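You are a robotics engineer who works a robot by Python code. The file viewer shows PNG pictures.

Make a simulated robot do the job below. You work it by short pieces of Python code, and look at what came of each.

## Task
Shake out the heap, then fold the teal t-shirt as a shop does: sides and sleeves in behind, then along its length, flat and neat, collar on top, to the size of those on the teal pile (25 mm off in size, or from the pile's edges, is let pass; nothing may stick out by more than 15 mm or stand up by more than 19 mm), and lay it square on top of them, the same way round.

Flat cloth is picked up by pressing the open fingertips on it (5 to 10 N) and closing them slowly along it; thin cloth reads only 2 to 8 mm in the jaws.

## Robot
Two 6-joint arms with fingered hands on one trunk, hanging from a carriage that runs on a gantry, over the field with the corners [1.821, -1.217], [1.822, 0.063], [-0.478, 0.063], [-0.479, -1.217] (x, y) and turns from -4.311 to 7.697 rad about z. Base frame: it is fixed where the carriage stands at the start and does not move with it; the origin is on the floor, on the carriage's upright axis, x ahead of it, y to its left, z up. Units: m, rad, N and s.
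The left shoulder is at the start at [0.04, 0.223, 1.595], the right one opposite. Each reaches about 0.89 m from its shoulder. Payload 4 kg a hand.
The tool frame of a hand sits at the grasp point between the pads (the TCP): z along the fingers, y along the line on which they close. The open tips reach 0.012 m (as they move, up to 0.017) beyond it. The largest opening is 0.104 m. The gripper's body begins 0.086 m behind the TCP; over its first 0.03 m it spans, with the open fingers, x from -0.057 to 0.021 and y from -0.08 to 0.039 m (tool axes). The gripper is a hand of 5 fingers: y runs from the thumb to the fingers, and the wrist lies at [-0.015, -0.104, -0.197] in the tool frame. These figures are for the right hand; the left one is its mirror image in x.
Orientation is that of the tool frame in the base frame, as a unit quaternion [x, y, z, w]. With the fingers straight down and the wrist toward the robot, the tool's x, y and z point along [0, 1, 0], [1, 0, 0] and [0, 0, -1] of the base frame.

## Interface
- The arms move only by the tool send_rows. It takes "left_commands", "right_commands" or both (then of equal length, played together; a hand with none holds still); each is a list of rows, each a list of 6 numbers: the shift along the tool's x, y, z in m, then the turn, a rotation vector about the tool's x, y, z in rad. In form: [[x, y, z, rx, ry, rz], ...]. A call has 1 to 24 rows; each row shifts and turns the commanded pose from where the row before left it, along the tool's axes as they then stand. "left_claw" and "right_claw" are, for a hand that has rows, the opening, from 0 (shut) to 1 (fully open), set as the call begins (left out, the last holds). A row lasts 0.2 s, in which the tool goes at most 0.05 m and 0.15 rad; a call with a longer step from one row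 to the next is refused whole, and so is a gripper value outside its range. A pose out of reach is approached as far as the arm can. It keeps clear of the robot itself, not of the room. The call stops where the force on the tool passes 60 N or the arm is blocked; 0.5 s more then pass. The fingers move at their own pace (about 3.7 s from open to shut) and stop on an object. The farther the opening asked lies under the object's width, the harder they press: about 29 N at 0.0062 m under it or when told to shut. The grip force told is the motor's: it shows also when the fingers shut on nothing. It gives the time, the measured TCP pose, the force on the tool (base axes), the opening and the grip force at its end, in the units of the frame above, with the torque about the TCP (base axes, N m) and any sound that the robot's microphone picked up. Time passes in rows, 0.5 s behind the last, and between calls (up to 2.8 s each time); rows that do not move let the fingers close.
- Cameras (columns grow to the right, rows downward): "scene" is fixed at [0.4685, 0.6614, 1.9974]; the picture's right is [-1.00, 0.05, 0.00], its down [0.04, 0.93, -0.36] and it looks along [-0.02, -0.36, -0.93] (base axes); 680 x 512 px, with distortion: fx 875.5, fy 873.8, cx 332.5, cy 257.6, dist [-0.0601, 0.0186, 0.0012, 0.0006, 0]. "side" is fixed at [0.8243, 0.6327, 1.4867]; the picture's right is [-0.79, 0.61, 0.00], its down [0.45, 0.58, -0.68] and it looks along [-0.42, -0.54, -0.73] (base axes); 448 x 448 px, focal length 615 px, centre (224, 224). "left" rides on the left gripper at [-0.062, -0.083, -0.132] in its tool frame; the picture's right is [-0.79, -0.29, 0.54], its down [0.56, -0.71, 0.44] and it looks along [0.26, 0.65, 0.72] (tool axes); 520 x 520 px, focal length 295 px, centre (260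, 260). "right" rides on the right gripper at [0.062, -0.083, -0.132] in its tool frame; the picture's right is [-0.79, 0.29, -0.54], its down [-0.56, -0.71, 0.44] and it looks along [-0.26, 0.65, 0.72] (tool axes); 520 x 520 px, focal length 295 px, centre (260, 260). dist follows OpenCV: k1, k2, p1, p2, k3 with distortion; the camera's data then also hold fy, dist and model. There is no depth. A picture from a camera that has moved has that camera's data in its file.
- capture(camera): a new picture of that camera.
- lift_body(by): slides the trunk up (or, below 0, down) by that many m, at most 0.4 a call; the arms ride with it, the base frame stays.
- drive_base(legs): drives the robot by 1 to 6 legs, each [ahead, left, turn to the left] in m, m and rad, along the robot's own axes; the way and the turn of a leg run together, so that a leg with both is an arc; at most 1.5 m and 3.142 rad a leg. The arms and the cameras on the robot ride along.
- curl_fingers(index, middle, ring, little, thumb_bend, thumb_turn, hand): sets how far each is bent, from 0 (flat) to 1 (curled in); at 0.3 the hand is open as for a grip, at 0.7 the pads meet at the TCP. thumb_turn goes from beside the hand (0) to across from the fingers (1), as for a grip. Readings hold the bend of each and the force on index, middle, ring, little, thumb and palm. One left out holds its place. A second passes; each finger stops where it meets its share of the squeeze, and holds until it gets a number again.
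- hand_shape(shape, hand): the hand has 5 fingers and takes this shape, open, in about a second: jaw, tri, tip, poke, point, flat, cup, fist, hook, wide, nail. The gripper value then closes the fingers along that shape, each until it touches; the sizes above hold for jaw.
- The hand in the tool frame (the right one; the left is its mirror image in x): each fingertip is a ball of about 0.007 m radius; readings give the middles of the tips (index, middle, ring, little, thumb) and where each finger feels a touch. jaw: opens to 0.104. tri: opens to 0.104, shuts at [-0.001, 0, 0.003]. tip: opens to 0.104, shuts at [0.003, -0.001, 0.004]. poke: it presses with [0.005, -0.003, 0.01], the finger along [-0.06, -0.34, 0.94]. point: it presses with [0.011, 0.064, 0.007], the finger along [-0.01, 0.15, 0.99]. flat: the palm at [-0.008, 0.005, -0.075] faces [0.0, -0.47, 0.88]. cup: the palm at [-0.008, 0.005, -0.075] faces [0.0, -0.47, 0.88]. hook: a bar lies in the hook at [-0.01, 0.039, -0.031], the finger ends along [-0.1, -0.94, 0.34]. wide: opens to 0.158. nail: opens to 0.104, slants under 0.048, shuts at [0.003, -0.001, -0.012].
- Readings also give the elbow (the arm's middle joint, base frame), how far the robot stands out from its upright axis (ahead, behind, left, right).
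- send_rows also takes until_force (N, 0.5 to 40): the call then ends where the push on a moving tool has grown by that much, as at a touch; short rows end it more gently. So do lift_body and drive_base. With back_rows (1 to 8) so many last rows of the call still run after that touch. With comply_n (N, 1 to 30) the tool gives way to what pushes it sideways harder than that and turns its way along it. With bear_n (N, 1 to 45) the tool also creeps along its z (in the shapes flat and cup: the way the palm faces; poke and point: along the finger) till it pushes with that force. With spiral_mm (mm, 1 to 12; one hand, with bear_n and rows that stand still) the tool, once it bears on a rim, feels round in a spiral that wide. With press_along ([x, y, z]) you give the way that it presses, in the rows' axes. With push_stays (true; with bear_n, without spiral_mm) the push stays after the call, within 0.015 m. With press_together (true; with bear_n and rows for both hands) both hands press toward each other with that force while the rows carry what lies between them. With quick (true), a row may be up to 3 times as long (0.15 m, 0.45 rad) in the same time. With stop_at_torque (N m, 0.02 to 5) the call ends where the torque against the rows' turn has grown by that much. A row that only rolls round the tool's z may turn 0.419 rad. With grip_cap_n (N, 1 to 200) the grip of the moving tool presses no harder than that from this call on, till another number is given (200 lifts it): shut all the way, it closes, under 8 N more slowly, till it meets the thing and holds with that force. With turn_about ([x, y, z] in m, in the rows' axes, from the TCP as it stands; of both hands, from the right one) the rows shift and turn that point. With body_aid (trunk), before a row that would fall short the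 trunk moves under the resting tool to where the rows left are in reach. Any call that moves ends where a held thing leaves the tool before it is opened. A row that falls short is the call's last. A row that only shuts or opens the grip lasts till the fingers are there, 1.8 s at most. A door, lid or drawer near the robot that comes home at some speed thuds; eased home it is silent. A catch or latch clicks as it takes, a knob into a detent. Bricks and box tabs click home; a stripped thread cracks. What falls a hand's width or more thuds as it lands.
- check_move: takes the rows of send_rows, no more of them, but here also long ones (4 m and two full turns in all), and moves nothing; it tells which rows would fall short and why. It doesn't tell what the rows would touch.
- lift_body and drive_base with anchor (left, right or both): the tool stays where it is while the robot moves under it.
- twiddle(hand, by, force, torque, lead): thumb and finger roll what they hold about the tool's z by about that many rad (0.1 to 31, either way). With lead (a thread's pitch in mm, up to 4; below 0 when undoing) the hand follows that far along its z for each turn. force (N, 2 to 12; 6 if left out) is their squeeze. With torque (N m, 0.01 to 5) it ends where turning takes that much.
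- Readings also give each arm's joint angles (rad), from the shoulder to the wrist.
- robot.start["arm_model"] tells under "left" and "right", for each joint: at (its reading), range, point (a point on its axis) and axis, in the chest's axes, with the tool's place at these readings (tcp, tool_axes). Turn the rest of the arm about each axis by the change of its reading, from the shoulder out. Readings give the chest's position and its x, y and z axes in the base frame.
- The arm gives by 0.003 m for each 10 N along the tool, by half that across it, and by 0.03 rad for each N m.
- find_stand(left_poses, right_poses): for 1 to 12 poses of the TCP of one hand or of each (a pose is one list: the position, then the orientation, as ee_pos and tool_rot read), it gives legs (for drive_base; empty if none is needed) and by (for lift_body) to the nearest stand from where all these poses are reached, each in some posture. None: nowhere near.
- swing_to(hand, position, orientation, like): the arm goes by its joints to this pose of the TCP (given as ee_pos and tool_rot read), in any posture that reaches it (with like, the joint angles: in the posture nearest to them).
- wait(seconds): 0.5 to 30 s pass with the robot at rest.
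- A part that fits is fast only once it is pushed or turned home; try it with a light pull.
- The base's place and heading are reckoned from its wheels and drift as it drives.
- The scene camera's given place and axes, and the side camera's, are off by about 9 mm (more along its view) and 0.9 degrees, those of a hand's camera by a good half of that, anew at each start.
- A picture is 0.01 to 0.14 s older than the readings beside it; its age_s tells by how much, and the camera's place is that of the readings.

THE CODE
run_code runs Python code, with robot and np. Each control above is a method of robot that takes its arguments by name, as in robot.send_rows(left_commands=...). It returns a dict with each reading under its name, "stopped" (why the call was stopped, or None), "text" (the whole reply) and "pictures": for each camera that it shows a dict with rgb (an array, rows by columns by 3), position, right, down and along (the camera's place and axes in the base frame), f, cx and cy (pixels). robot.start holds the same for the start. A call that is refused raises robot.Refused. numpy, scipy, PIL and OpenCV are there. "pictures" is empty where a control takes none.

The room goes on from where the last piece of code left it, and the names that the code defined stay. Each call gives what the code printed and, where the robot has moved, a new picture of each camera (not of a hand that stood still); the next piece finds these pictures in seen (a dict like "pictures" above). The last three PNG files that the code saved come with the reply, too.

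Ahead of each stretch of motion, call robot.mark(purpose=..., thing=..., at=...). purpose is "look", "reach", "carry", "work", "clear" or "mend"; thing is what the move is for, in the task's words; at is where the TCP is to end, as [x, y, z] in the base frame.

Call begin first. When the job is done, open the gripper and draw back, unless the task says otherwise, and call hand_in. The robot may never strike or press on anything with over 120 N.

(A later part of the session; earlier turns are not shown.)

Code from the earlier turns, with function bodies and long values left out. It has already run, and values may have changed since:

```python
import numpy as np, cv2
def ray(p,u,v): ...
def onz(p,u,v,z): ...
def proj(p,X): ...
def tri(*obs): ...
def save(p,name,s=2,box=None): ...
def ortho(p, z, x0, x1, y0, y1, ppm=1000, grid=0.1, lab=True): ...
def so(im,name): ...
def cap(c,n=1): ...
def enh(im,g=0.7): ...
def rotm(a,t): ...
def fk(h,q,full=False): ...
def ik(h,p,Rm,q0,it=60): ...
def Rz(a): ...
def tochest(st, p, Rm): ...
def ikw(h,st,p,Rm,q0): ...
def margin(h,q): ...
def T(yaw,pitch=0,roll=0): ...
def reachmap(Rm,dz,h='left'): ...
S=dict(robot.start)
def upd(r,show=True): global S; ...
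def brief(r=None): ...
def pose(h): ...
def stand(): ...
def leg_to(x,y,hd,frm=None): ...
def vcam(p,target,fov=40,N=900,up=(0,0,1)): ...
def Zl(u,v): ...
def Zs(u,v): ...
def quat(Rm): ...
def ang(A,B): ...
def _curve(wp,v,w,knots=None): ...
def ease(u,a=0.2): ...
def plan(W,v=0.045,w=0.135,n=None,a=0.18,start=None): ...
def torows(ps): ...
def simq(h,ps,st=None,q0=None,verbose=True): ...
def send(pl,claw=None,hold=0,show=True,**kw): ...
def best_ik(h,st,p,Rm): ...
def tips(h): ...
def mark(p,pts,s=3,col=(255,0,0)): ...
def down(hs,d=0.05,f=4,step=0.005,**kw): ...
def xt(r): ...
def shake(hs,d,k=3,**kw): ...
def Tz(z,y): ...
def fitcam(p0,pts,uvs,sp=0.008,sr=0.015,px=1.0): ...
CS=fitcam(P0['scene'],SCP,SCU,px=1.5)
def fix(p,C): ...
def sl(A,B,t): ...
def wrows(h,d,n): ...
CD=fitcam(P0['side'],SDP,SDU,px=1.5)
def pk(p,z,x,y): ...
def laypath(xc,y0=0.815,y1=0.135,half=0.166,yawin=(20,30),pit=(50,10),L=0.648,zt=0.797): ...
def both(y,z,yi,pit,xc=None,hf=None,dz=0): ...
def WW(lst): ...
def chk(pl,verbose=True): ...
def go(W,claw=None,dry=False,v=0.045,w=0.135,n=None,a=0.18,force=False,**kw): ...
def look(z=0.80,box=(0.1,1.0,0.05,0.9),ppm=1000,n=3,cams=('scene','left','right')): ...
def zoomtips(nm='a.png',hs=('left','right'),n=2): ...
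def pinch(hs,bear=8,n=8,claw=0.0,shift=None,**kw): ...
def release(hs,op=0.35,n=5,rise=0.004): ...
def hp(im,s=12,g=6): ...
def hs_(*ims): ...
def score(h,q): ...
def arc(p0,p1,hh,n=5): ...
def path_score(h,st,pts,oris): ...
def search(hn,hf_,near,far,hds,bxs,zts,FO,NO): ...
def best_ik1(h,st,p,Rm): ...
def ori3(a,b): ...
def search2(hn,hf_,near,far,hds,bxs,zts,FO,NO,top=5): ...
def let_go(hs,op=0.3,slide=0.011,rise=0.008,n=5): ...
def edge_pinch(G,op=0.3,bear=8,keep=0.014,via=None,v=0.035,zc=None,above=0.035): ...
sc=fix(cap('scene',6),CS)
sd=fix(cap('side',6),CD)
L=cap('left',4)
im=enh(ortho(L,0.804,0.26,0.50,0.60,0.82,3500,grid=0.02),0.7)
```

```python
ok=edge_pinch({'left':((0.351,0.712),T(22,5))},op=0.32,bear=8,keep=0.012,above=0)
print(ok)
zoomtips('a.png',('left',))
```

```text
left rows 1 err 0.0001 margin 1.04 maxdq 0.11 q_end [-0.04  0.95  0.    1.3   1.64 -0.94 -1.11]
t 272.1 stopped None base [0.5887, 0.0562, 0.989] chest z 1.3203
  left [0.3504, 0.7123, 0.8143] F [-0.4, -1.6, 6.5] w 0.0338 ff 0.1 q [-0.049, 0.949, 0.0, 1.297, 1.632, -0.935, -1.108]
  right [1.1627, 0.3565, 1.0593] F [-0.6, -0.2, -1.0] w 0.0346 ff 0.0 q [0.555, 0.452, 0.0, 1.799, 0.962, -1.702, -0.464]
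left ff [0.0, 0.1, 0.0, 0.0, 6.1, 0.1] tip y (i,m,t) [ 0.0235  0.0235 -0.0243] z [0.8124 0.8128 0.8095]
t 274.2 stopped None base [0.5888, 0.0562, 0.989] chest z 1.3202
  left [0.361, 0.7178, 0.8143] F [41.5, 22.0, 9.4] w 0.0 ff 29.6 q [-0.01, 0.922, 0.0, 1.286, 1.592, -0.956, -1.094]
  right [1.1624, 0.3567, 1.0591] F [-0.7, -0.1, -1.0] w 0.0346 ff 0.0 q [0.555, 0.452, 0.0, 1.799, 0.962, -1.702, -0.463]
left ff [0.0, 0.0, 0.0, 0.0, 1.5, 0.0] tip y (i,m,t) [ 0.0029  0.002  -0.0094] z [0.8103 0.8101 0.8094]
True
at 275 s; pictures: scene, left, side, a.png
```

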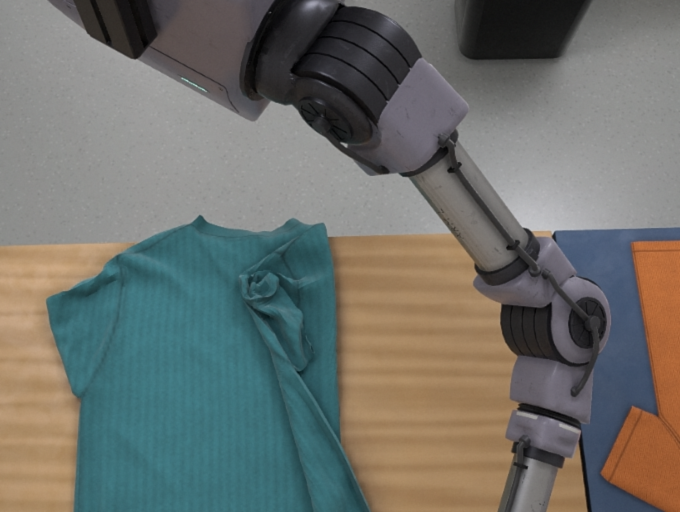

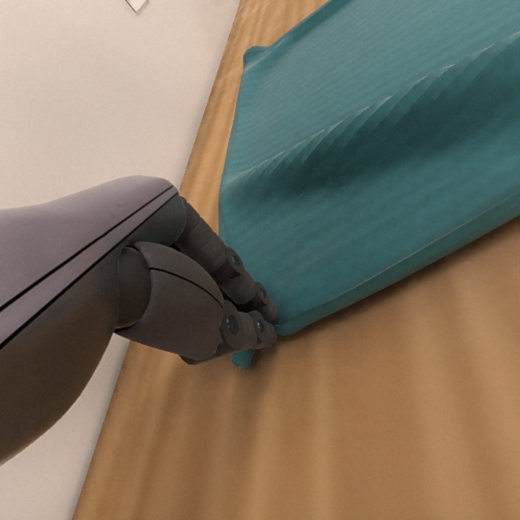

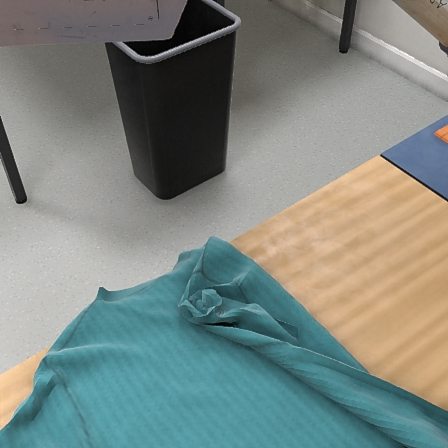

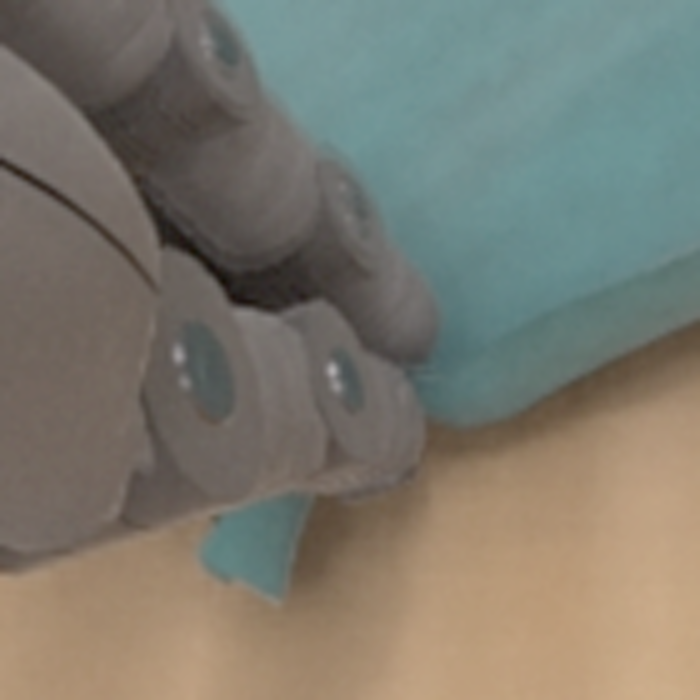

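```python
robot.mark(purpose='work',thing='fold the left side of the teal t-shirt in',at=[0.535,0.765,0.825])
r=upd(robot.send_rows(left_commands=wrows('left',np.array([0.004,0.002,0.006]),1)+wrows('left',np.array([0.003,0.004,0.024]),2)))
f=np.array(S['left_fingertips']);print(f[[0,1,4],1],S['left_finger forces'])
zoomtips('a.png',('left',))
```

```text
t 275.6 stopped None base [0.5887, 0.0562, 0.989] chest z 1.3202
  left [0.369, 0.722, 0.841] F [-3.3, 3.8, -19.9] w 0.0 ff 29.1 q [-0.03, 0.97, 0.0, 1.367, 1.595, -0.953, -1.012]
  right [1.1629, 0.3563, 1.0595] F [-0.5, -0.1, -1.3] w 0.0346 ff 0.0 q [0.555, 0.452, 0.0, 1.799, 0.962, -1.702, -0.463]
[ 0.0007  0.002  -0.0078] [0.0, 0.1, 0.1, 0.0, 0.0, 0.0]
at 276 s; pictures: scene, left, side, a.png
```

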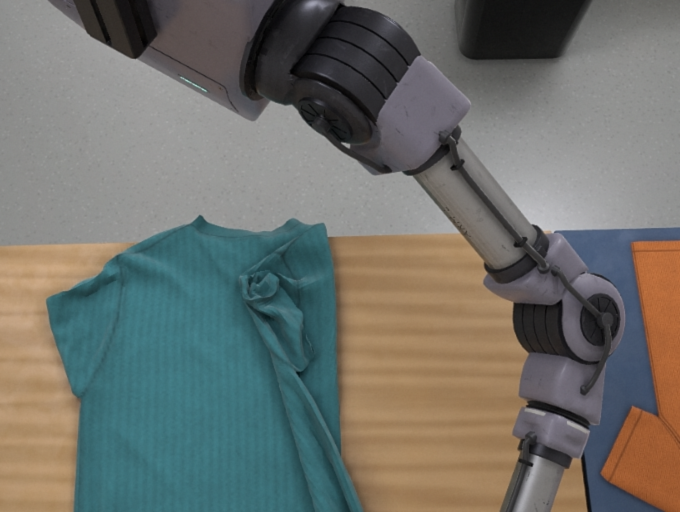

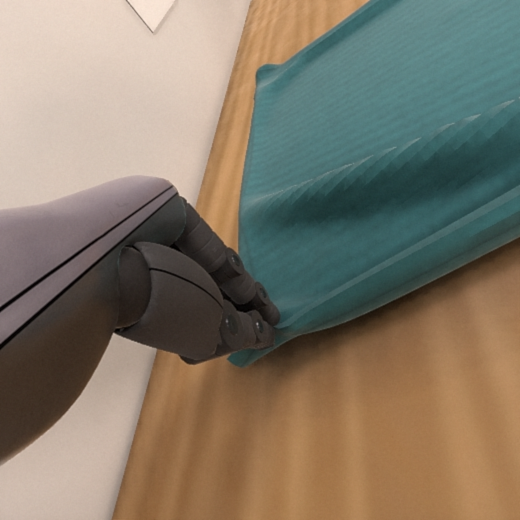

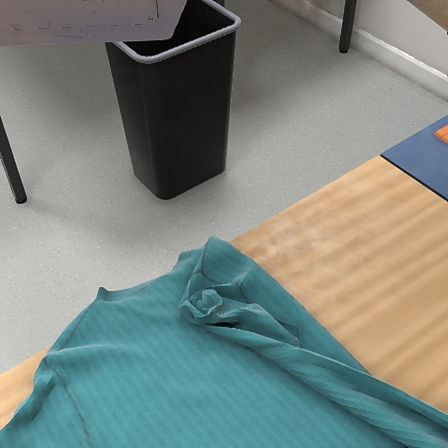

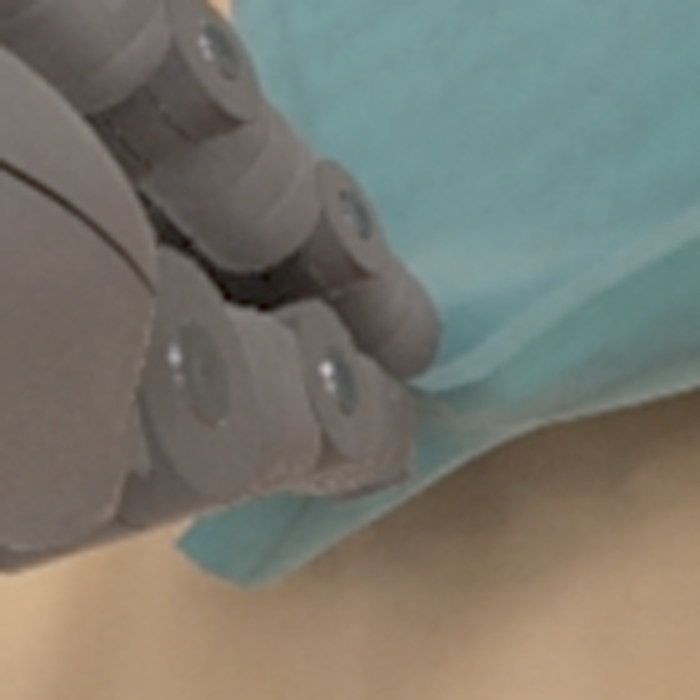

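```python
st=stand();q0=np.array(S['left_joint angles'])
for yaw in (0,10,20):
  for pit in (-15,-25,-35,-45):
    out=[]
    for rol in (0,-15,-30):
        q=q0.copy();p0,R0=pose('left');ok=True;s=9
        for u in np.linspace(0.1,1,10):
            p=p0+(np.array([0.535,0.765,0.83])-p0)*u+[0,0,0.06*np.sin(np.pi*u)]
            q,e=ikw('left',st,p,T(22+(yaw-22)*u,5+(pit-5)*u,rol*u),q)
            if e>1e-3:ok=False;break
            s=min(s,score('left',q))
        out.append(round(s,2) if ok else None)
    print(yaw,pit,out)
print(robot.capture(camera='left').keys())
```

```text
0 -15 [np.float64(0.47), None, None]
0 -25 [np.float64(0.4), None, None]
0 -35 [np.float64(0.29), None, None]
0 -45 [np.float64(-0.1), None, None]
10 -15 [np.float64(0.52), None, None]
10 -25 [np.float64(0.43), None, None]
10 -35 [np.float64(0.24), None, None]
10 -45 [None, None, None]
20 -15 [np.float64(0.53), None, None]
20 -25 [np.float64(0.46), None, None]
20 -35 [np.float64(0.19), None, None]
20 -45 [None, None, None]
dict_keys(['stopped', 'text', 'taken', 'pictures'])
at 276 s; pictures: none, as the robot has not moved
```

```python
W={'left':[(np.array([0.392,0.738,0.878]),T(17,0)),(np.array([0.445,0.755,0.898]),T(11,-10)),(np.array([0.505,0.766,0.872]),T(5,-22)),(np.array([0.532,0.768,0.832]),T(3,-30))]}
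go(W,v=0.025,a=0.2)
f=np.array(S['left_fingertips']);print(f[[0,1,4],1],S['left_finger forces'])
P=look(z=0.805,box=(0.25,0.9,0.1,0.9),ppm=1200,n=3,cams=('scene','left','right'))
```

```text
left rows 11 err 0.0002 margin 0.39 maxdq 0.18 q_end [ 0.78  0.27  0.    0.72  0.3  -1.47 -1.15]
  >> ["left joints allow a turn about the tool's z of: [0.175, -2.269]"]
t 279.3 stopped None base [0.5887, 0.0562, 0.989] chest z 1.3202
  left [0.5321, 0.7683, 0.8323] F [-0.4, -0.3, -0.3] w 0.0 ff 28.5 q [0.785, 0.271, 0.0, 0.719, 0.302, -1.473, -1.145]
  right [1.1629, 0.3559, 1.0593] F [0.0, -0.7, -0.7] w 0.0346 ff 0.1 q [0.553, 0.452, 0.0, 1.801, 0.963, -1.702, -0.463]
[ 0.0007  0.0034 -0.0067] [0.0, 0.0, 0.1, 0.0, 0.1, 0.0]
at 279 s; pictures: scene, left, side, a.png, b.png, c.png
```

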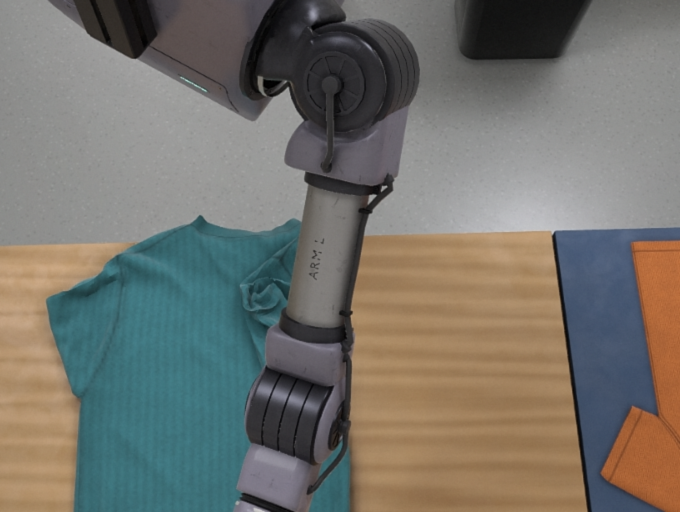

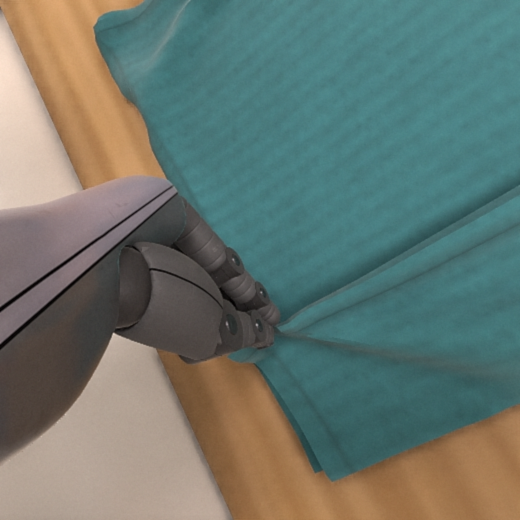

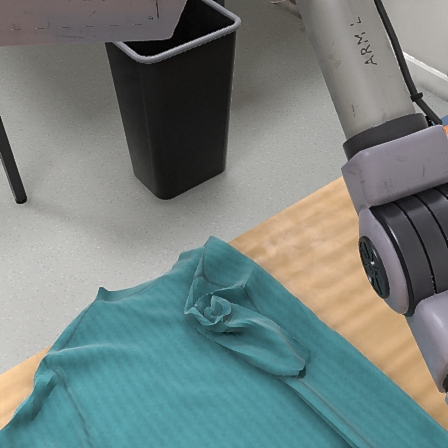

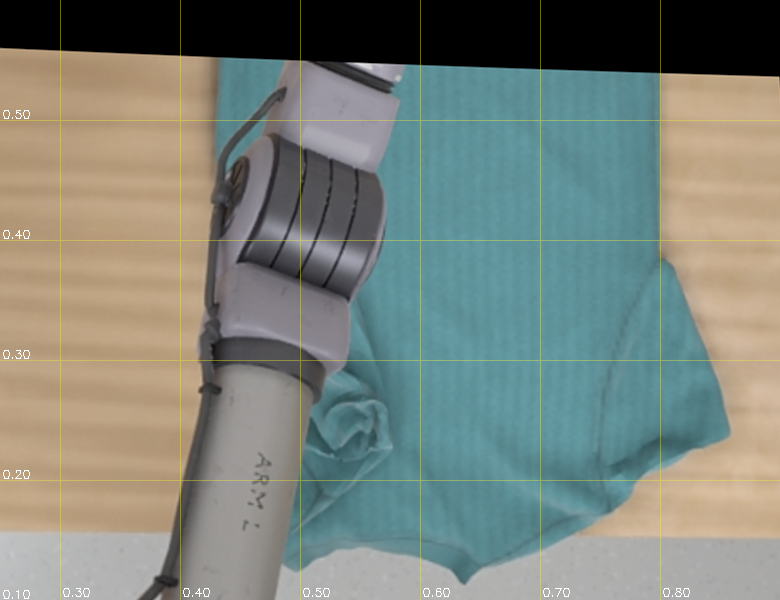

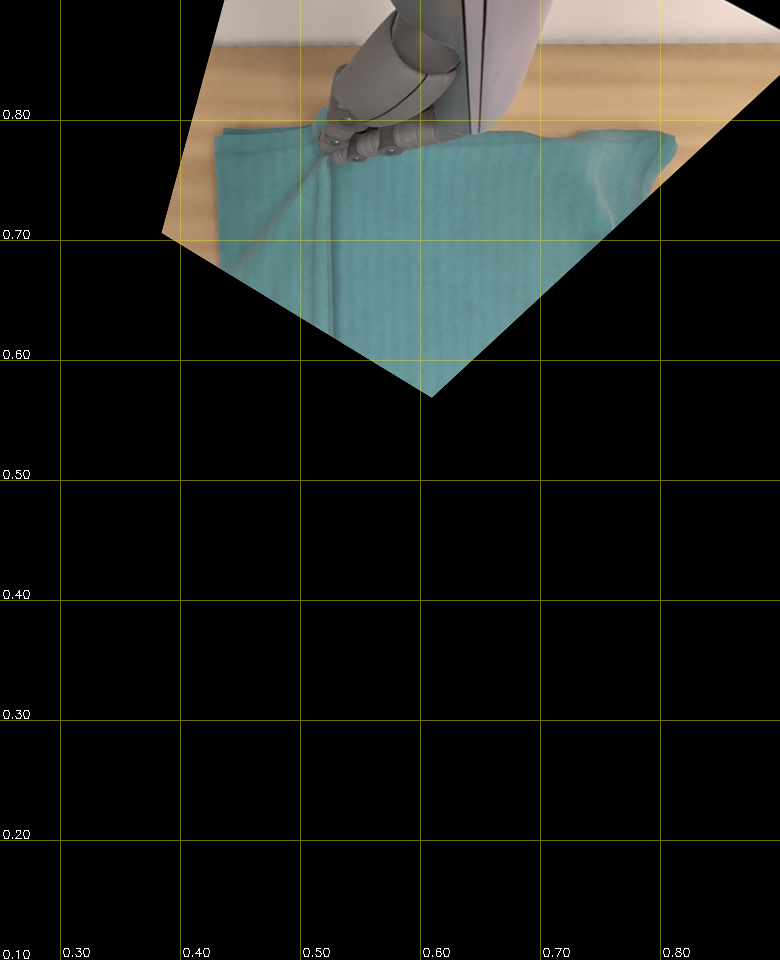

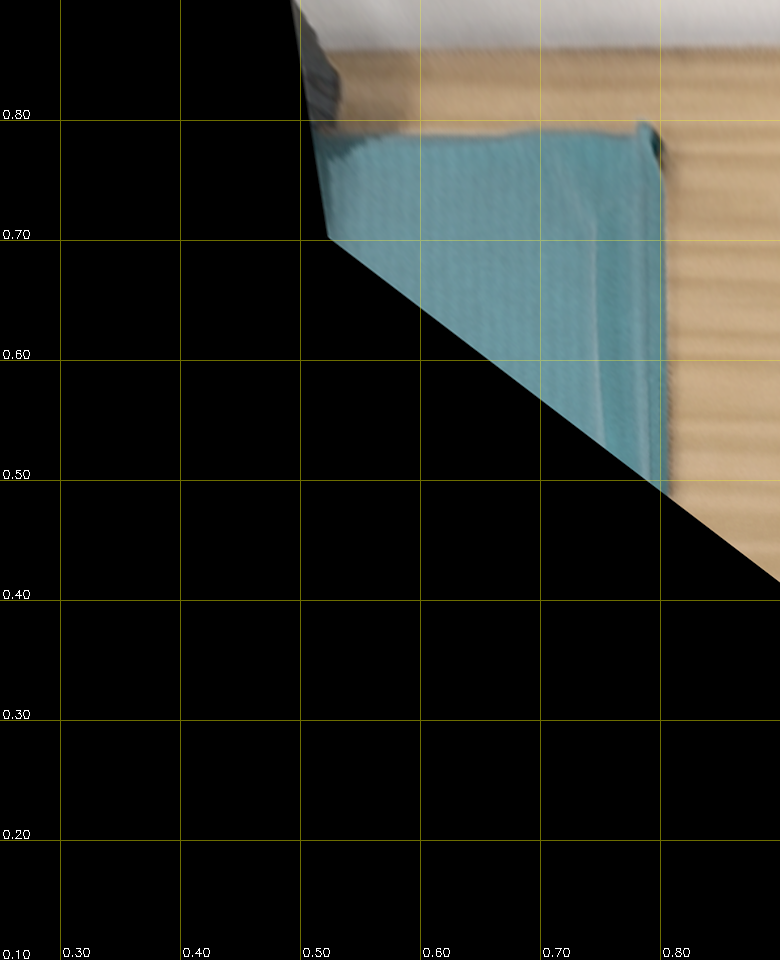

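```python
p,Rm=pose('left')
upd(robot.send_rows(left_commands=wrows('left',np.array([0.543,0.767,0.824])-p,2)),False)
robot.mark(purpose='clear',thing='left hem corner of the teal t-shirt',at=[0.56,0.66,0.97])
upd(robot.send_rows(left_commands=wrows('left',np.array([0.010,0,0.003]),3)+wrows('left',np.array([0.028,0,0.004]),3),left_claw=0.3),False)
print(tips('left'),S['left_force'] if 'left_force' in S else '')
p,Rm=pose('left')
go({'left':[(p+[0.012,-0.002,0.035],Rm),(np.array([0.56,0.70,0.93]),T(10,-18)),(np.array([0.50,0.62,1.0]),T(18,-5))]},v=0.04,a=0.25)
P=look(z=0.805,box=(0.25,0.9,0.1,0.9),ppm=1200,n=3,cams=('scene','left'))
```

```text
[[0.5993 0.7614 0.8166]
 [0.5984 0.7786 0.8162]
 [0.598  0.7967 0.8197]
 [0.6047 0.817  0.8303]
 [0.5587 0.7662 0.8416]] 
left rows 9 err 0.0002 margin 0.20 maxdq 0.35 q_end [-0.09  1.13  0.    2.17  1.22 -1.19 -0.14]
  >> ["left joints allow a turn about the tool's z of: [0.873, -2.094]"]
t 284.1 stopped None base [0.5888, 0.0562, 0.989] chest z 1.3202
  left [0.4999, 0.6189, 0.9987] F [-0.2, -0.1, 0.0] w 0.0306 ff 0.0 q [-0.105, 1.143, 0.0, 2.175, 1.229, -1.168, -0.134]
  right [1.163, 0.3558, 1.0593] F [-0.4, -0.4, -1.0] w 0.0346 ff 0.0 q [0.553, 0.452, 0.0, 1.801, 0.963, -1.702, -0.463]
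at 284 s; pictures: scene, left, side, a.png, b.png
```

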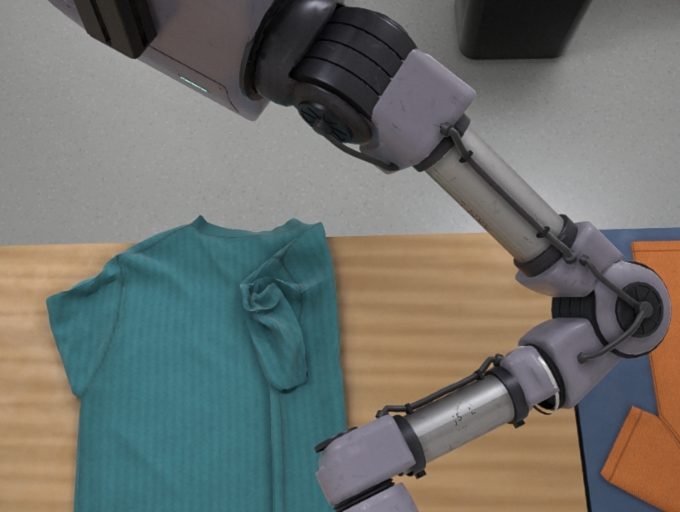

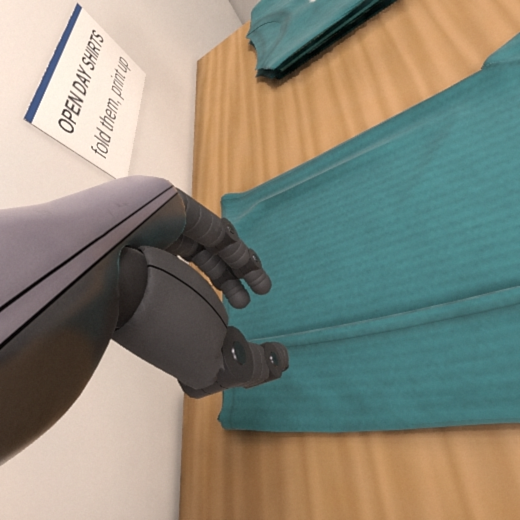

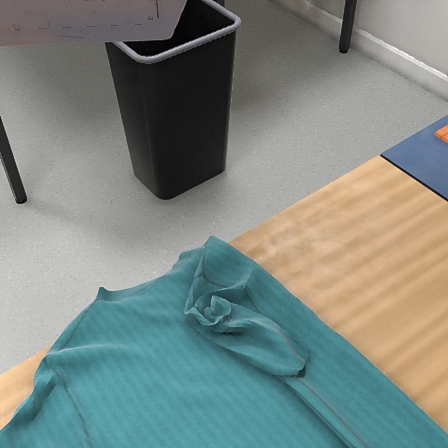

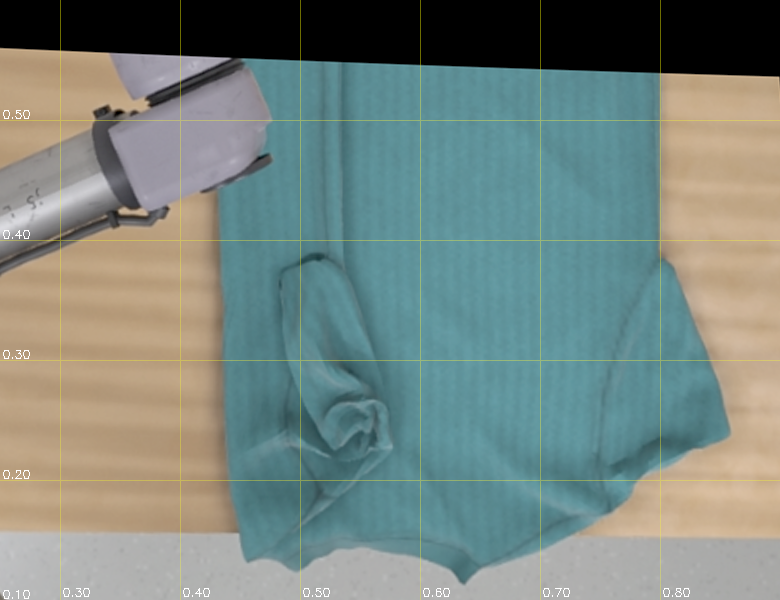

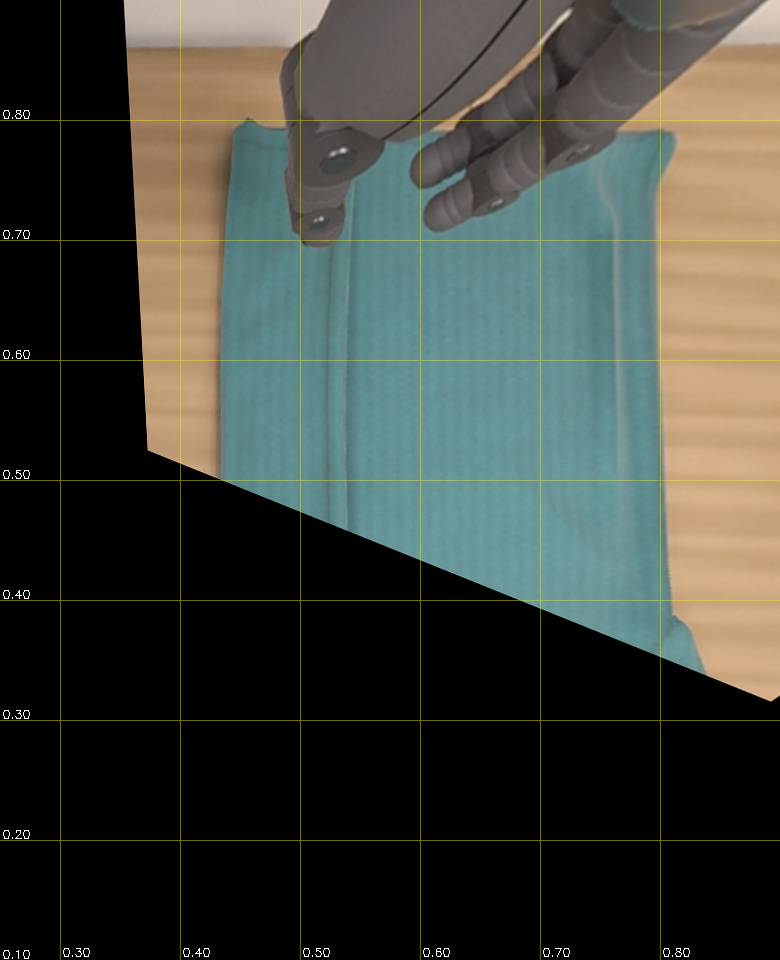

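```python
sc=fix(cap('scene',10),CS);sd=fix(cap('side',10),CD)
a=ortho(sc,0.815,0.43,0.63,0.14,0.42,3300,grid=0.05);b=ortho(sd,0.815,0.43,0.63,0.14,0.42,3300,grid=0.05)
def st_(im):
    g=im.astype(float);lo,hi=np.percentile(g[...,1],[0.3,99.7]);return np.clip((g-lo*0.8)/(hi*1.05-lo*0.8)*255,0,255).astype(np.uint8)
so(np.hstack([st_(a),st_(b)]),'a.png')
c=cv2.resize(sd['rgb'][250:400,165:335],None,fx=6,fy=6,interpolation=cv2.INTER_CUBIC);so(st_(c),'b.png')
```

```text
at 284 s; pictures: a.png, b.png
```

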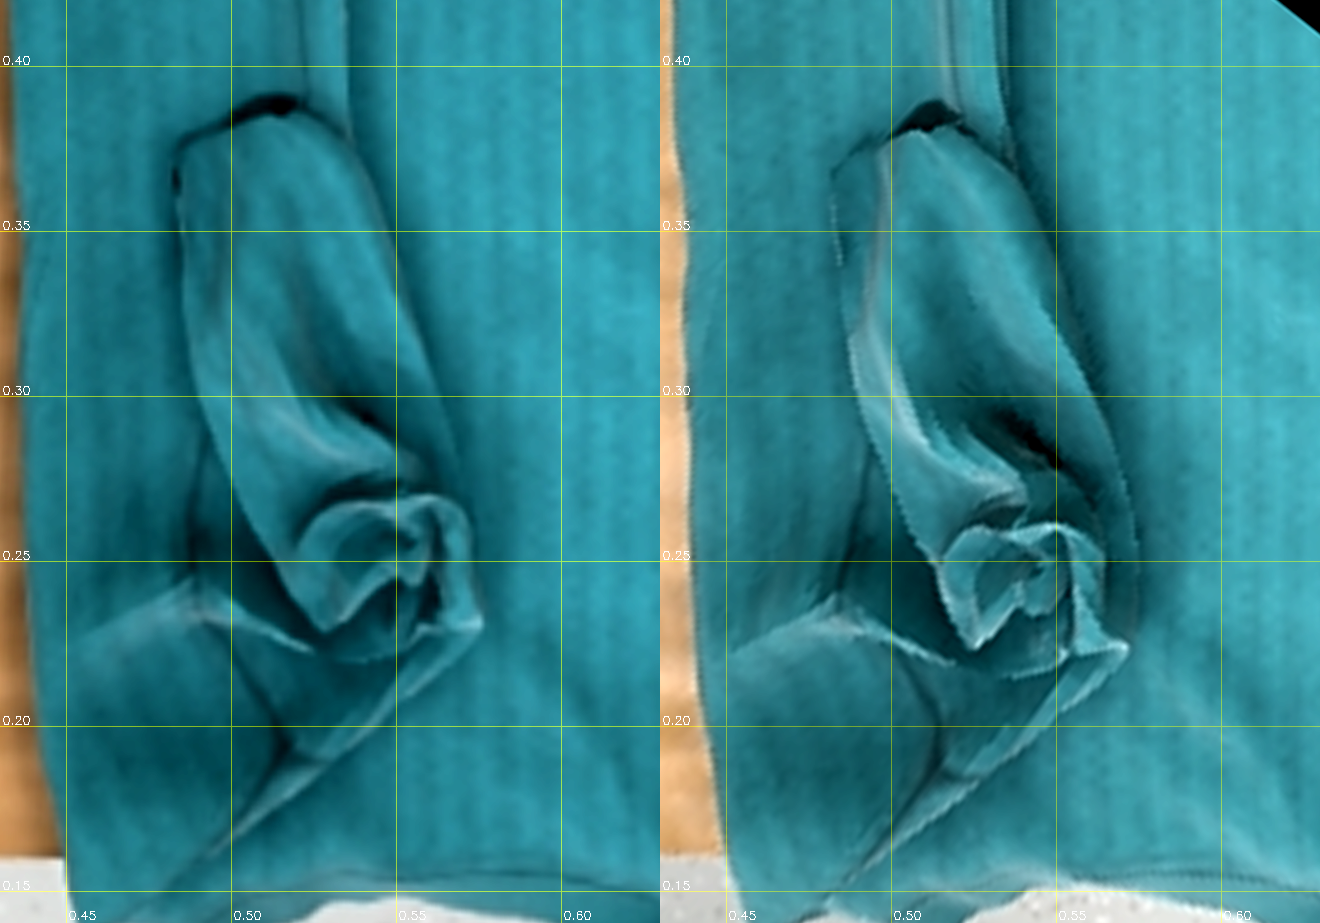

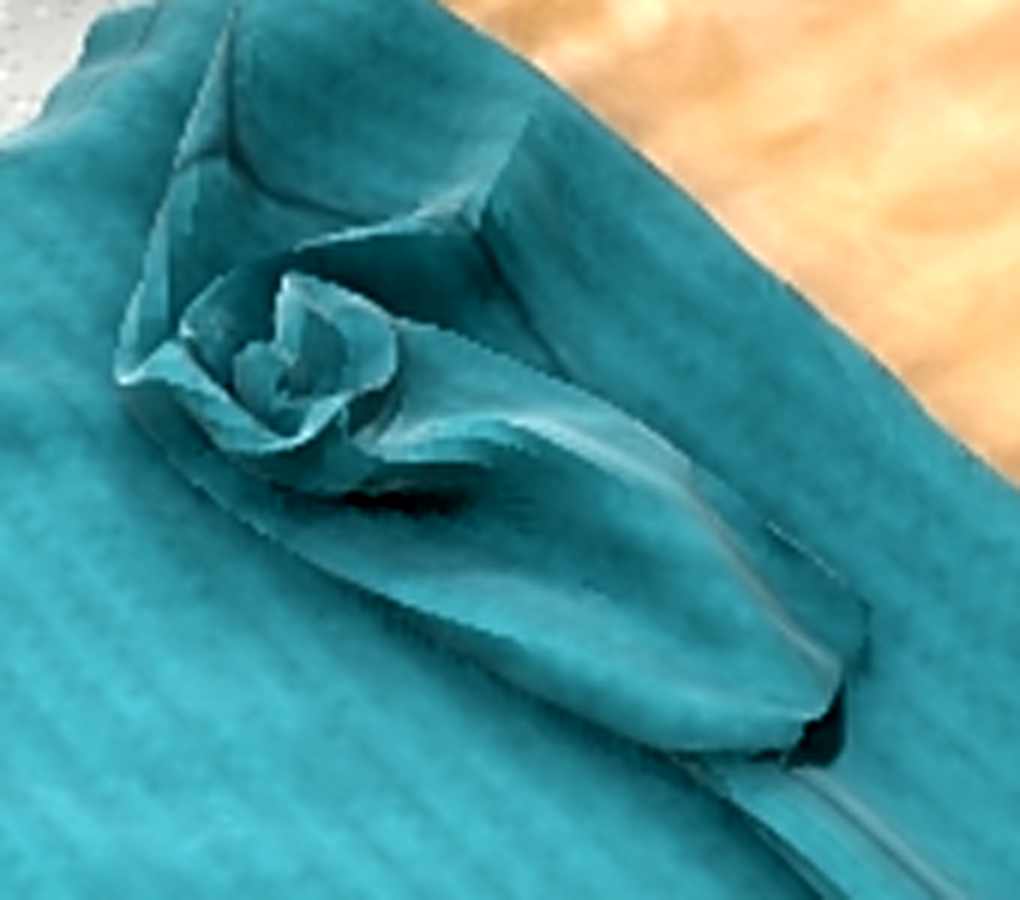

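```python
def tri_o(A,B,z=0.815,x0=0.43,y1=0.42,ppm=3300,off=660):
    pa=np.array([x0+A[0]/ppm,y1-A[1]/ppm,z]);pb=np.array([x0+(B[0]-off)/ppm,y1-B[1]/ppm,z])
    ua=proj(sc,pa[None])[0];ub=proj(sd,pb[None])[0]
    return tri((sc,*ua),(sd,*ub))
for nm,A,B in [('tip',(322,630),(976,648)),('foldcorner',(481,626),(1127,648)),('ros top',(432,496),(1055,525)),('ridge',(195,588),(838,597)),('cuff bottom',(275,112),(925,133)),('armpit',(347,135),(1004,140)),('seam',(290,752),(940,760)),('edge',(297,548),(940,565))]:
    print(nm,tri_o(A,B))
```

```text
tip (array([0.5281, 0.2296, 0.8215]), [0.0019, 0.0019])
foldcorner (array([0.5755, 0.2329, 0.8273]), [0.0018, 0.0018])
ros top (array([0.5596, 0.2764, 0.8404]), [0.0016, 0.0016])
ridge (array([0.489 , 0.2452, 0.8251]), [0.0002, 0.0002])
cuff bottom (array([0.5137, 0.3854, 0.8233]), [0.0026, 0.0026])
armpit (array([0.5352, 0.3791, 0.8175]), [0.0006, 0.0006])
seam (array([0.5178, 0.1944, 0.8216]), [0.0003, 0.0003])
edge (array([0.52  , 0.2568, 0.8269]), [0.0012, 0.0012])
at 284 s; pictures: none, as the robot has not moved
```

```python
A_pts=[np.array(p) for p in [(0.527,0.25,0.87),(0.527,0.25,0.82),(0.56,0.26,0.87),(0.62,0.28,0.86),(0.66,0.29,0.825),(0.70,0.29,0.84)]]
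A_or=[T(185,0),T(185,0),T(188,10),T(190,20),T(195,25),T(195,25)]
B_pts=[np.array(p) for p in [(0.84,0.245,0.81),(0.80,0.245,0.90),(0.70,0.245,0.94),(0.60,0.245,0.90),(0.565,0.245,0.83),(0.53,0.245,0.84)]]
B_or=[T(175,8),T(175,3),T(175,-8),T(175,-18),T(175,-25),T(175,-25)]
res=[]
for bx in (0.42,0.48,0.54,0.60,0.66,0.72):
  for by in (-0.2,-0.14,-0.08):
    for hd in (110,120,130,140,150):
      for cz in (1.41,1.47):
        stt=(bx,by,np.radians(hd),cz)
        s1,_=path_score('right',stt,A_pts,A_or)
        if s1<0.05:continue
        s2,_=path_score('right',stt,B_pts,B_or)
        res.append((min(s1,s2),s1,s2,bx,by,hd,cz))
res.sort(reverse=True)
for r in res[:16]:print(np.round(r,3))
```

```text
[  0.122   0.322   0.122   0.66   -0.2   140.      1.47 ]
[  0.114   0.179   0.114   0.42   -0.2   110.      1.41 ]
[  0.068   0.282   0.068   0.6    -0.2   130.      1.47 ]
[  0.06    0.331   0.06    0.48   -0.14  120.      1.47 ]
[  0.047   0.216   0.047   0.72   -0.2   140.      1.47 ]
[  0.03    0.225   0.03    0.72   -0.2   140.      1.41 ]
[  0.024   0.249   0.024   0.54   -0.2   120.      1.47 ]
[ -0.018   0.287  -0.018   0.42   -0.08  110.      1.47 ]
[ -0.024   0.164  -0.024   0.66   -0.2   130.      1.47 ]
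[ -0.036   0.229  -0.036   0.48   -0.2   110.      1.41 ]
[ -0.044   0.189  -0.044   0.6    -0.14  130.      1.47 ]
[ -0.053   0.164  -0.053   0.66   -0.2   130.      1.41 ]
[ -0.07    0.093  -0.07    0.72   -0.14  140.      1.47 ]
[ -0.072   0.18   -0.072   0.54   -0.14  120.      1.47 ]
[ -0.078   0.119  -0.078   0.6    -0.2   120.      1.47 ]
[ -0.083   0.174  -0.083   0.48   -0.14  110.      1.47 ]
at 284 s; pictures: none, as the robot has not moved
```

```python
B_or=[T(172,8),T(172,3),T(172,-6),T(172,-15),T(172,-22),T(172,-22)]
res=[]
for bx in (0.36,0.44,0.52,0.60,0.68):
  for by in (-0.32,-0.26,-0.2):
    for hd in (105,115,125,135,145):
      for cz in (1.35,1.41,1.47):
        stt=(bx,by,np.radians(hd),cz)
        s1,_=path_score('right',stt,A_pts,A_or)
        if s1<0.1:continue
        s2,_=path_score('right',stt,B_pts,B_or)
        res.append((min(s1,s2),s1,s2,bx,by,hd,cz))
res.sort(reverse=True)
for r in res[:14]:print(np.round(r,3))
```

```text
[  0.222   0.298   0.222   0.68   -0.32  135.      1.41 ]
[  0.172   0.37    0.172   0.6    -0.32  125.      1.35 ]
[  0.166   0.348   0.166   0.52   -0.2   125.      1.47 ]
[  0.134   0.237   0.134   0.68   -0.26  135.      1.47 ]
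[  0.089   0.287   0.089   0.6    -0.26  125.      1.41 ]
[  0.055   0.292   0.055   0.52   -0.26  115.      1.35 ]
[  0.035   0.206   0.035   0.68   -0.2   135.      1.47 ]
[  0.034   0.202   0.034   0.68   -0.32  125.      1.35 ]
[  0.01    0.202   0.01    0.6    -0.2   125.      1.47 ]
[ -0.017   0.221  -0.017   0.52   -0.2   115.      1.41 ]
[ -0.025   0.241  -0.025   0.44   -0.2   105.      1.35 ]
[ -0.04    0.123  -0.04    0.68   -0.26  125.      1.41 ]
[ -0.066   0.118  -0.066   0.68   -0.26  125.      1.35 ]
[ -0.501   0.312  -0.501   0.68   -0.26  135.      1.41 ]
at 284 s; pictures: none, as the robot has not moved
```

```python
print(onz(sd,22,202,0),onz(sd,344,52,0),onz(sd,165,197,0))
print([k for k in S.keys()])
print(S.get('text','')[-1500:])
so(cv2.resize(sd['rgb'],None,fx=2,fy=2),'a.png')
```

```text
[ 0.435  -0.9892  0.    ] [-1.1286 -0.972   0.    ] [ 0.0356 -0.7025  0.    ]
['stopped', 'text', 'time_s', 'left_ee_pos', 'left_tool_rot', 'left_contact_force', 'left_torque', 'left_gripper_width', 'left_finger_force', 'left_shape', 'left_bend', 'left_finger forces', 'left_fingertips', 'left_joint angles', 'left_elbow', 'right_ee_pos', 'right_tool_rot', 'right_contact_force', 'right_torque', 'right_gripper_width', 'right_finger_force', 'right_shape', 'right_bend', 'right_finger forces', 'right_fingertips', 'right_joint angles', 'right_elbow', 'trunk travel left (down, up)', 'robot x, y, heading', 'stands out', 'chest position', 'chest axes', 'pictures', 'arm_model', 'cut short', "left joints allow a turn about the tool's z of", 'stopped in row 4 (left hand)', 'left_mean force', 'right_mean force', "right joints allow a turn about the tool's z of", 'left hand out of reach, approached as far as the arm can', 'left_touch', 'right_touch']
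time_s: 284.1
left_ee_pos: [0.4999, 0.6189, 0.9987]
left_tool_rot: [0.589, 0.807, -0.036, -0.025]
left_contact_force: [-0.2, -0.1, 0.0]
left_torque: [0.0, -0.03, 0.01]
left_gripper_width: 0.0306
left_finger_force: 0.0
left_shape: jaw
left_bend: [0.58, 0.58, 0.58, 0.58, 0.58, 1.0]
left_finger forces: [0.1, 0.0, 0.1, 0.0, 0.0, 0.0]
left_fingertips: [[-0.0073, 0.0233, 0.0039], [0.0099, 0.0236, 0.0043], [0.028, 0.0223, 0.001], [0.0479, 0.0238, -0.0121], [-0.0003, -0.024, 0.0025]]
left_joint angles: [-0.105, 1.143, 0.0, 2.175, 1.229, -1.168, -0.134]
left_elbow: [0.172, 0.395, 1.175]
right_ee_pos: [1.163, 0.3558, 1.0593]
right_tool_rot: [-0.105, 0.994, 0.041, -0.006]
right_contact_force: [-0.4, -0.4, -1.0]
right_torque: [0.11, -0.02, -0.04]
right_gripper_width: 0.0346
right_finger_force: 0.0
right_shape: jaw
right_bend: [0.57, 0.57, 0.57, 0.57, 0.56, 1.0]
right_finger forces: [0.0, 0.1, 0.1, 0.0, 0.0, 0.1]
right_fingertips: [[0.0082, 0.024, 0.0039], [-0.0105, 0.0236, 0.0036], [-0.0284, 0.0246, 0.0], [-0.048, 0.0255, -0.0119], [0.0003, -0.0257, 0.0031]]
right_joint angles: [0.553, 0.452, 0.0, 1.801, 0.963, -1.702, -0.463]
right_elbow: [1.026, 0.038, 1.073]
left joints allow a turn about the tool's z of: [0.873, -2.094]
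trunk travel left (down, up): [-0.493, 0.307]
robot x, y, heading: [0.5888, 0.0562, 0.989]
stands out: [0.64, 0.09, 0.62, 0.46]
chest position: [0.5883, 0.0535, 1.3202]
chest axes: [[0.5517, 0.8341, 0.0], [-0.8341, 0.5517, -0.0001], [0.0, 0.0001, 1.0]]
at 284 s; pictures: a.png
```

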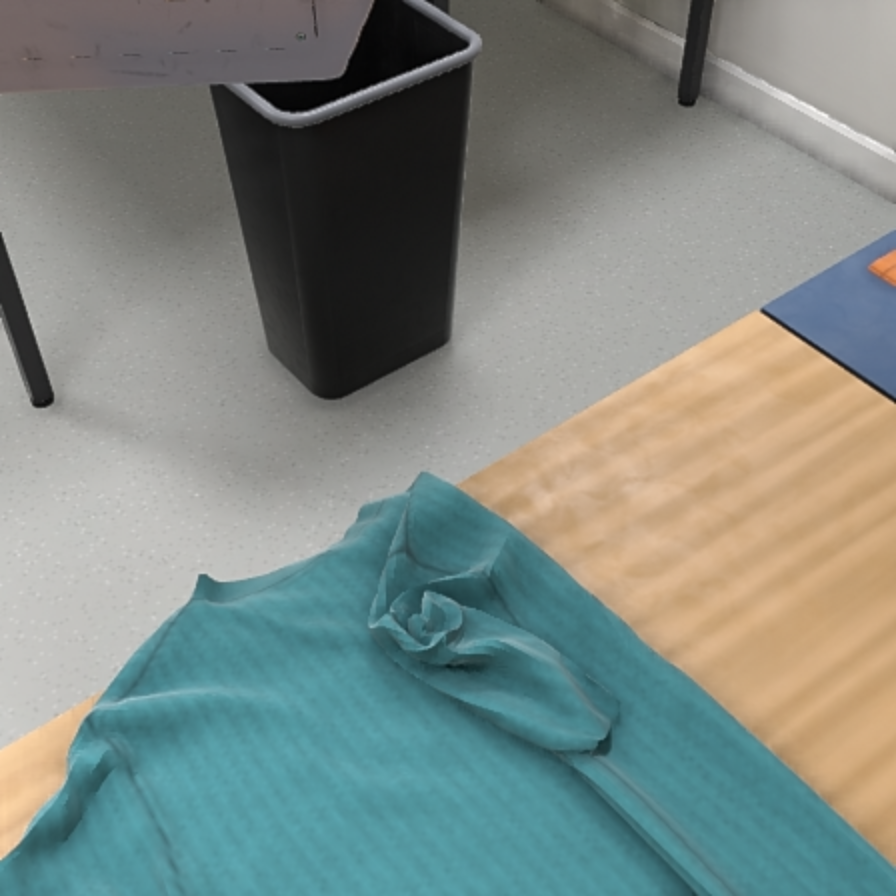

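```python
robot.mark(purpose='reach',thing='cuff of the left sleeve of the teal t-shirt',at=[0.527,0.25,0.82])
upd(robot.lift_body(by=1.41-S['chest position'][2]),False)
upd(robot.drive_base(legs=[leg_to(0.68,-0.315,np.radians(135))]))
go({'right':[(np.array([0.53,0.27,1.0]),T(178,2)),(np.array([0.535,0.25,0.89]),T(185,0))]},claw={'right':0.32},a=0.25)
R_=cap('right',6)
im=st_(ortho(R_,0.822,0.43,0.65,0.14,0.42,3300,grid=0.02))
for t in tips('right'):
    cv2.circle(im,(int((t[0]-0.43)*3300),int((0.42-t[1])*3300)),23,(255,0,0),2)
so(im,'a.png')
```

```text
t 289.6 stopped None base [0.6808, -0.3152, 2.365] chest z 1.4093
  left [0.1075, -0.2926, 1.0889] F [-0.2, -0.1, 0.4] w 0.0306 ff 0.0 q [-0.103, 1.148, 0.0, 2.173, 1.234, -1.164, -0.134]
  right [0.4931, 0.308, 1.1492] F [0.1, -0.6, -0.7] w 0.0346 ff 0.0 q [0.555, 0.452, 0.0, 1.801, 0.962, -1.703, -0.463]
right rows 8 err 0.0002 margin 0.30 maxdq 0.12 q_end [ 0.18  0.3   0.    1.57  0.79 -1.32 -0.88]
  >> ["right joints allow a turn about the tool's z of: [3.84, -2.094]"]
t 291.5 stopped None base [0.6809, -0.3153, 2.365] chest z 1.4093
  left [0.1077, -0.2932, 1.0888] F [-0.4, -0.2, 0.1] w 0.0306 ff 0.0 q [-0.103, 1.147, 0.0, 2.173, 1.234, -1.164, -0.134]
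  right [0.5347, 0.2488, 0.8893] F [0.1, -0.5, -0.8] w 0.0339 ff 0.1 q [0.176, 0.302, 0.0, 1.566, 0.799, -1.318, -0.885]
at 292 s; pictures: scene, right, left, side, a.png
```

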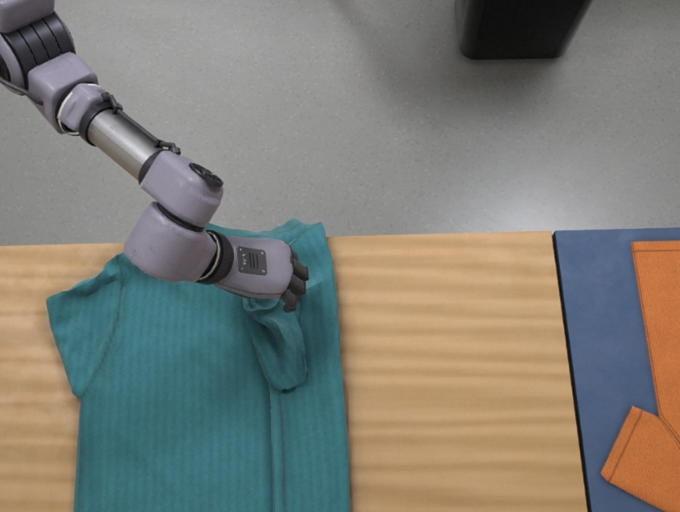

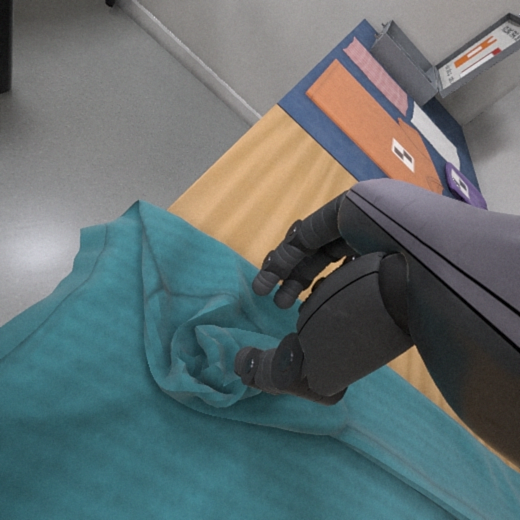

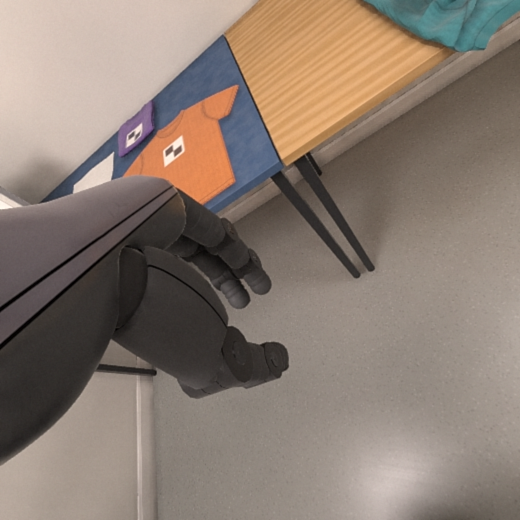

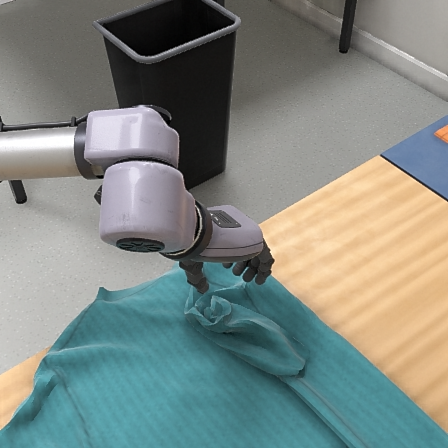

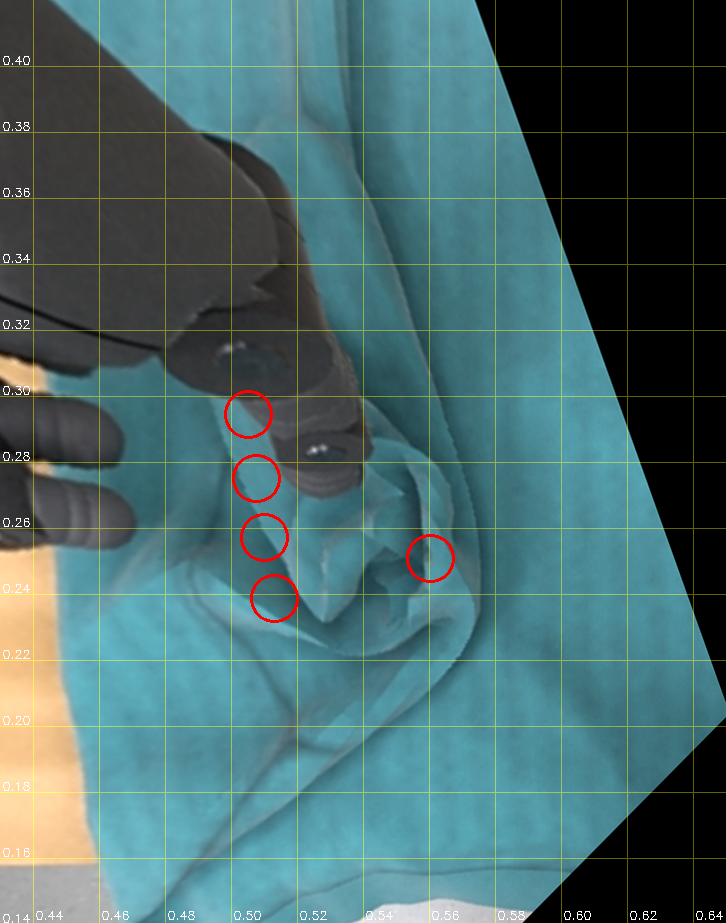

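```python
R_=cap('right',12)
c=cv2.resize(R_['rgb'][265:445,125:325],None,fx=5.5,fy=5.5,interpolation=cv2.INTER_CUBIC);so(st_(c),'a.png')
def o2uv(p,x,y,z):return proj(p,np.array([[x,y,z]]))[0]
ut=o2uv(R_,0.43+324/3300,0.42-622/3300,0.822)
print(ut,tri((R_,*ut),(sc,*o2uv(sc,0.43+322/3300,0.42-630/3300,0.815)),(sd,*o2uv(sd,0.43+316/3300,0.42-648/3300,0.815))))
Lc=cap('left',8)
c=cv2.resize(Lc['rgb'][0:70,350:520],None,fx=6,fy=6,interpolation=cv2.INTER_CUBIC);so(c,'b.png')
```

```text
[195.5331 326.087 ] (array([0.5286, 0.2307, 0.8234]), [0.0006, 0.0019, 0.0021])
at 292 s; pictures: a.png, b.png
```

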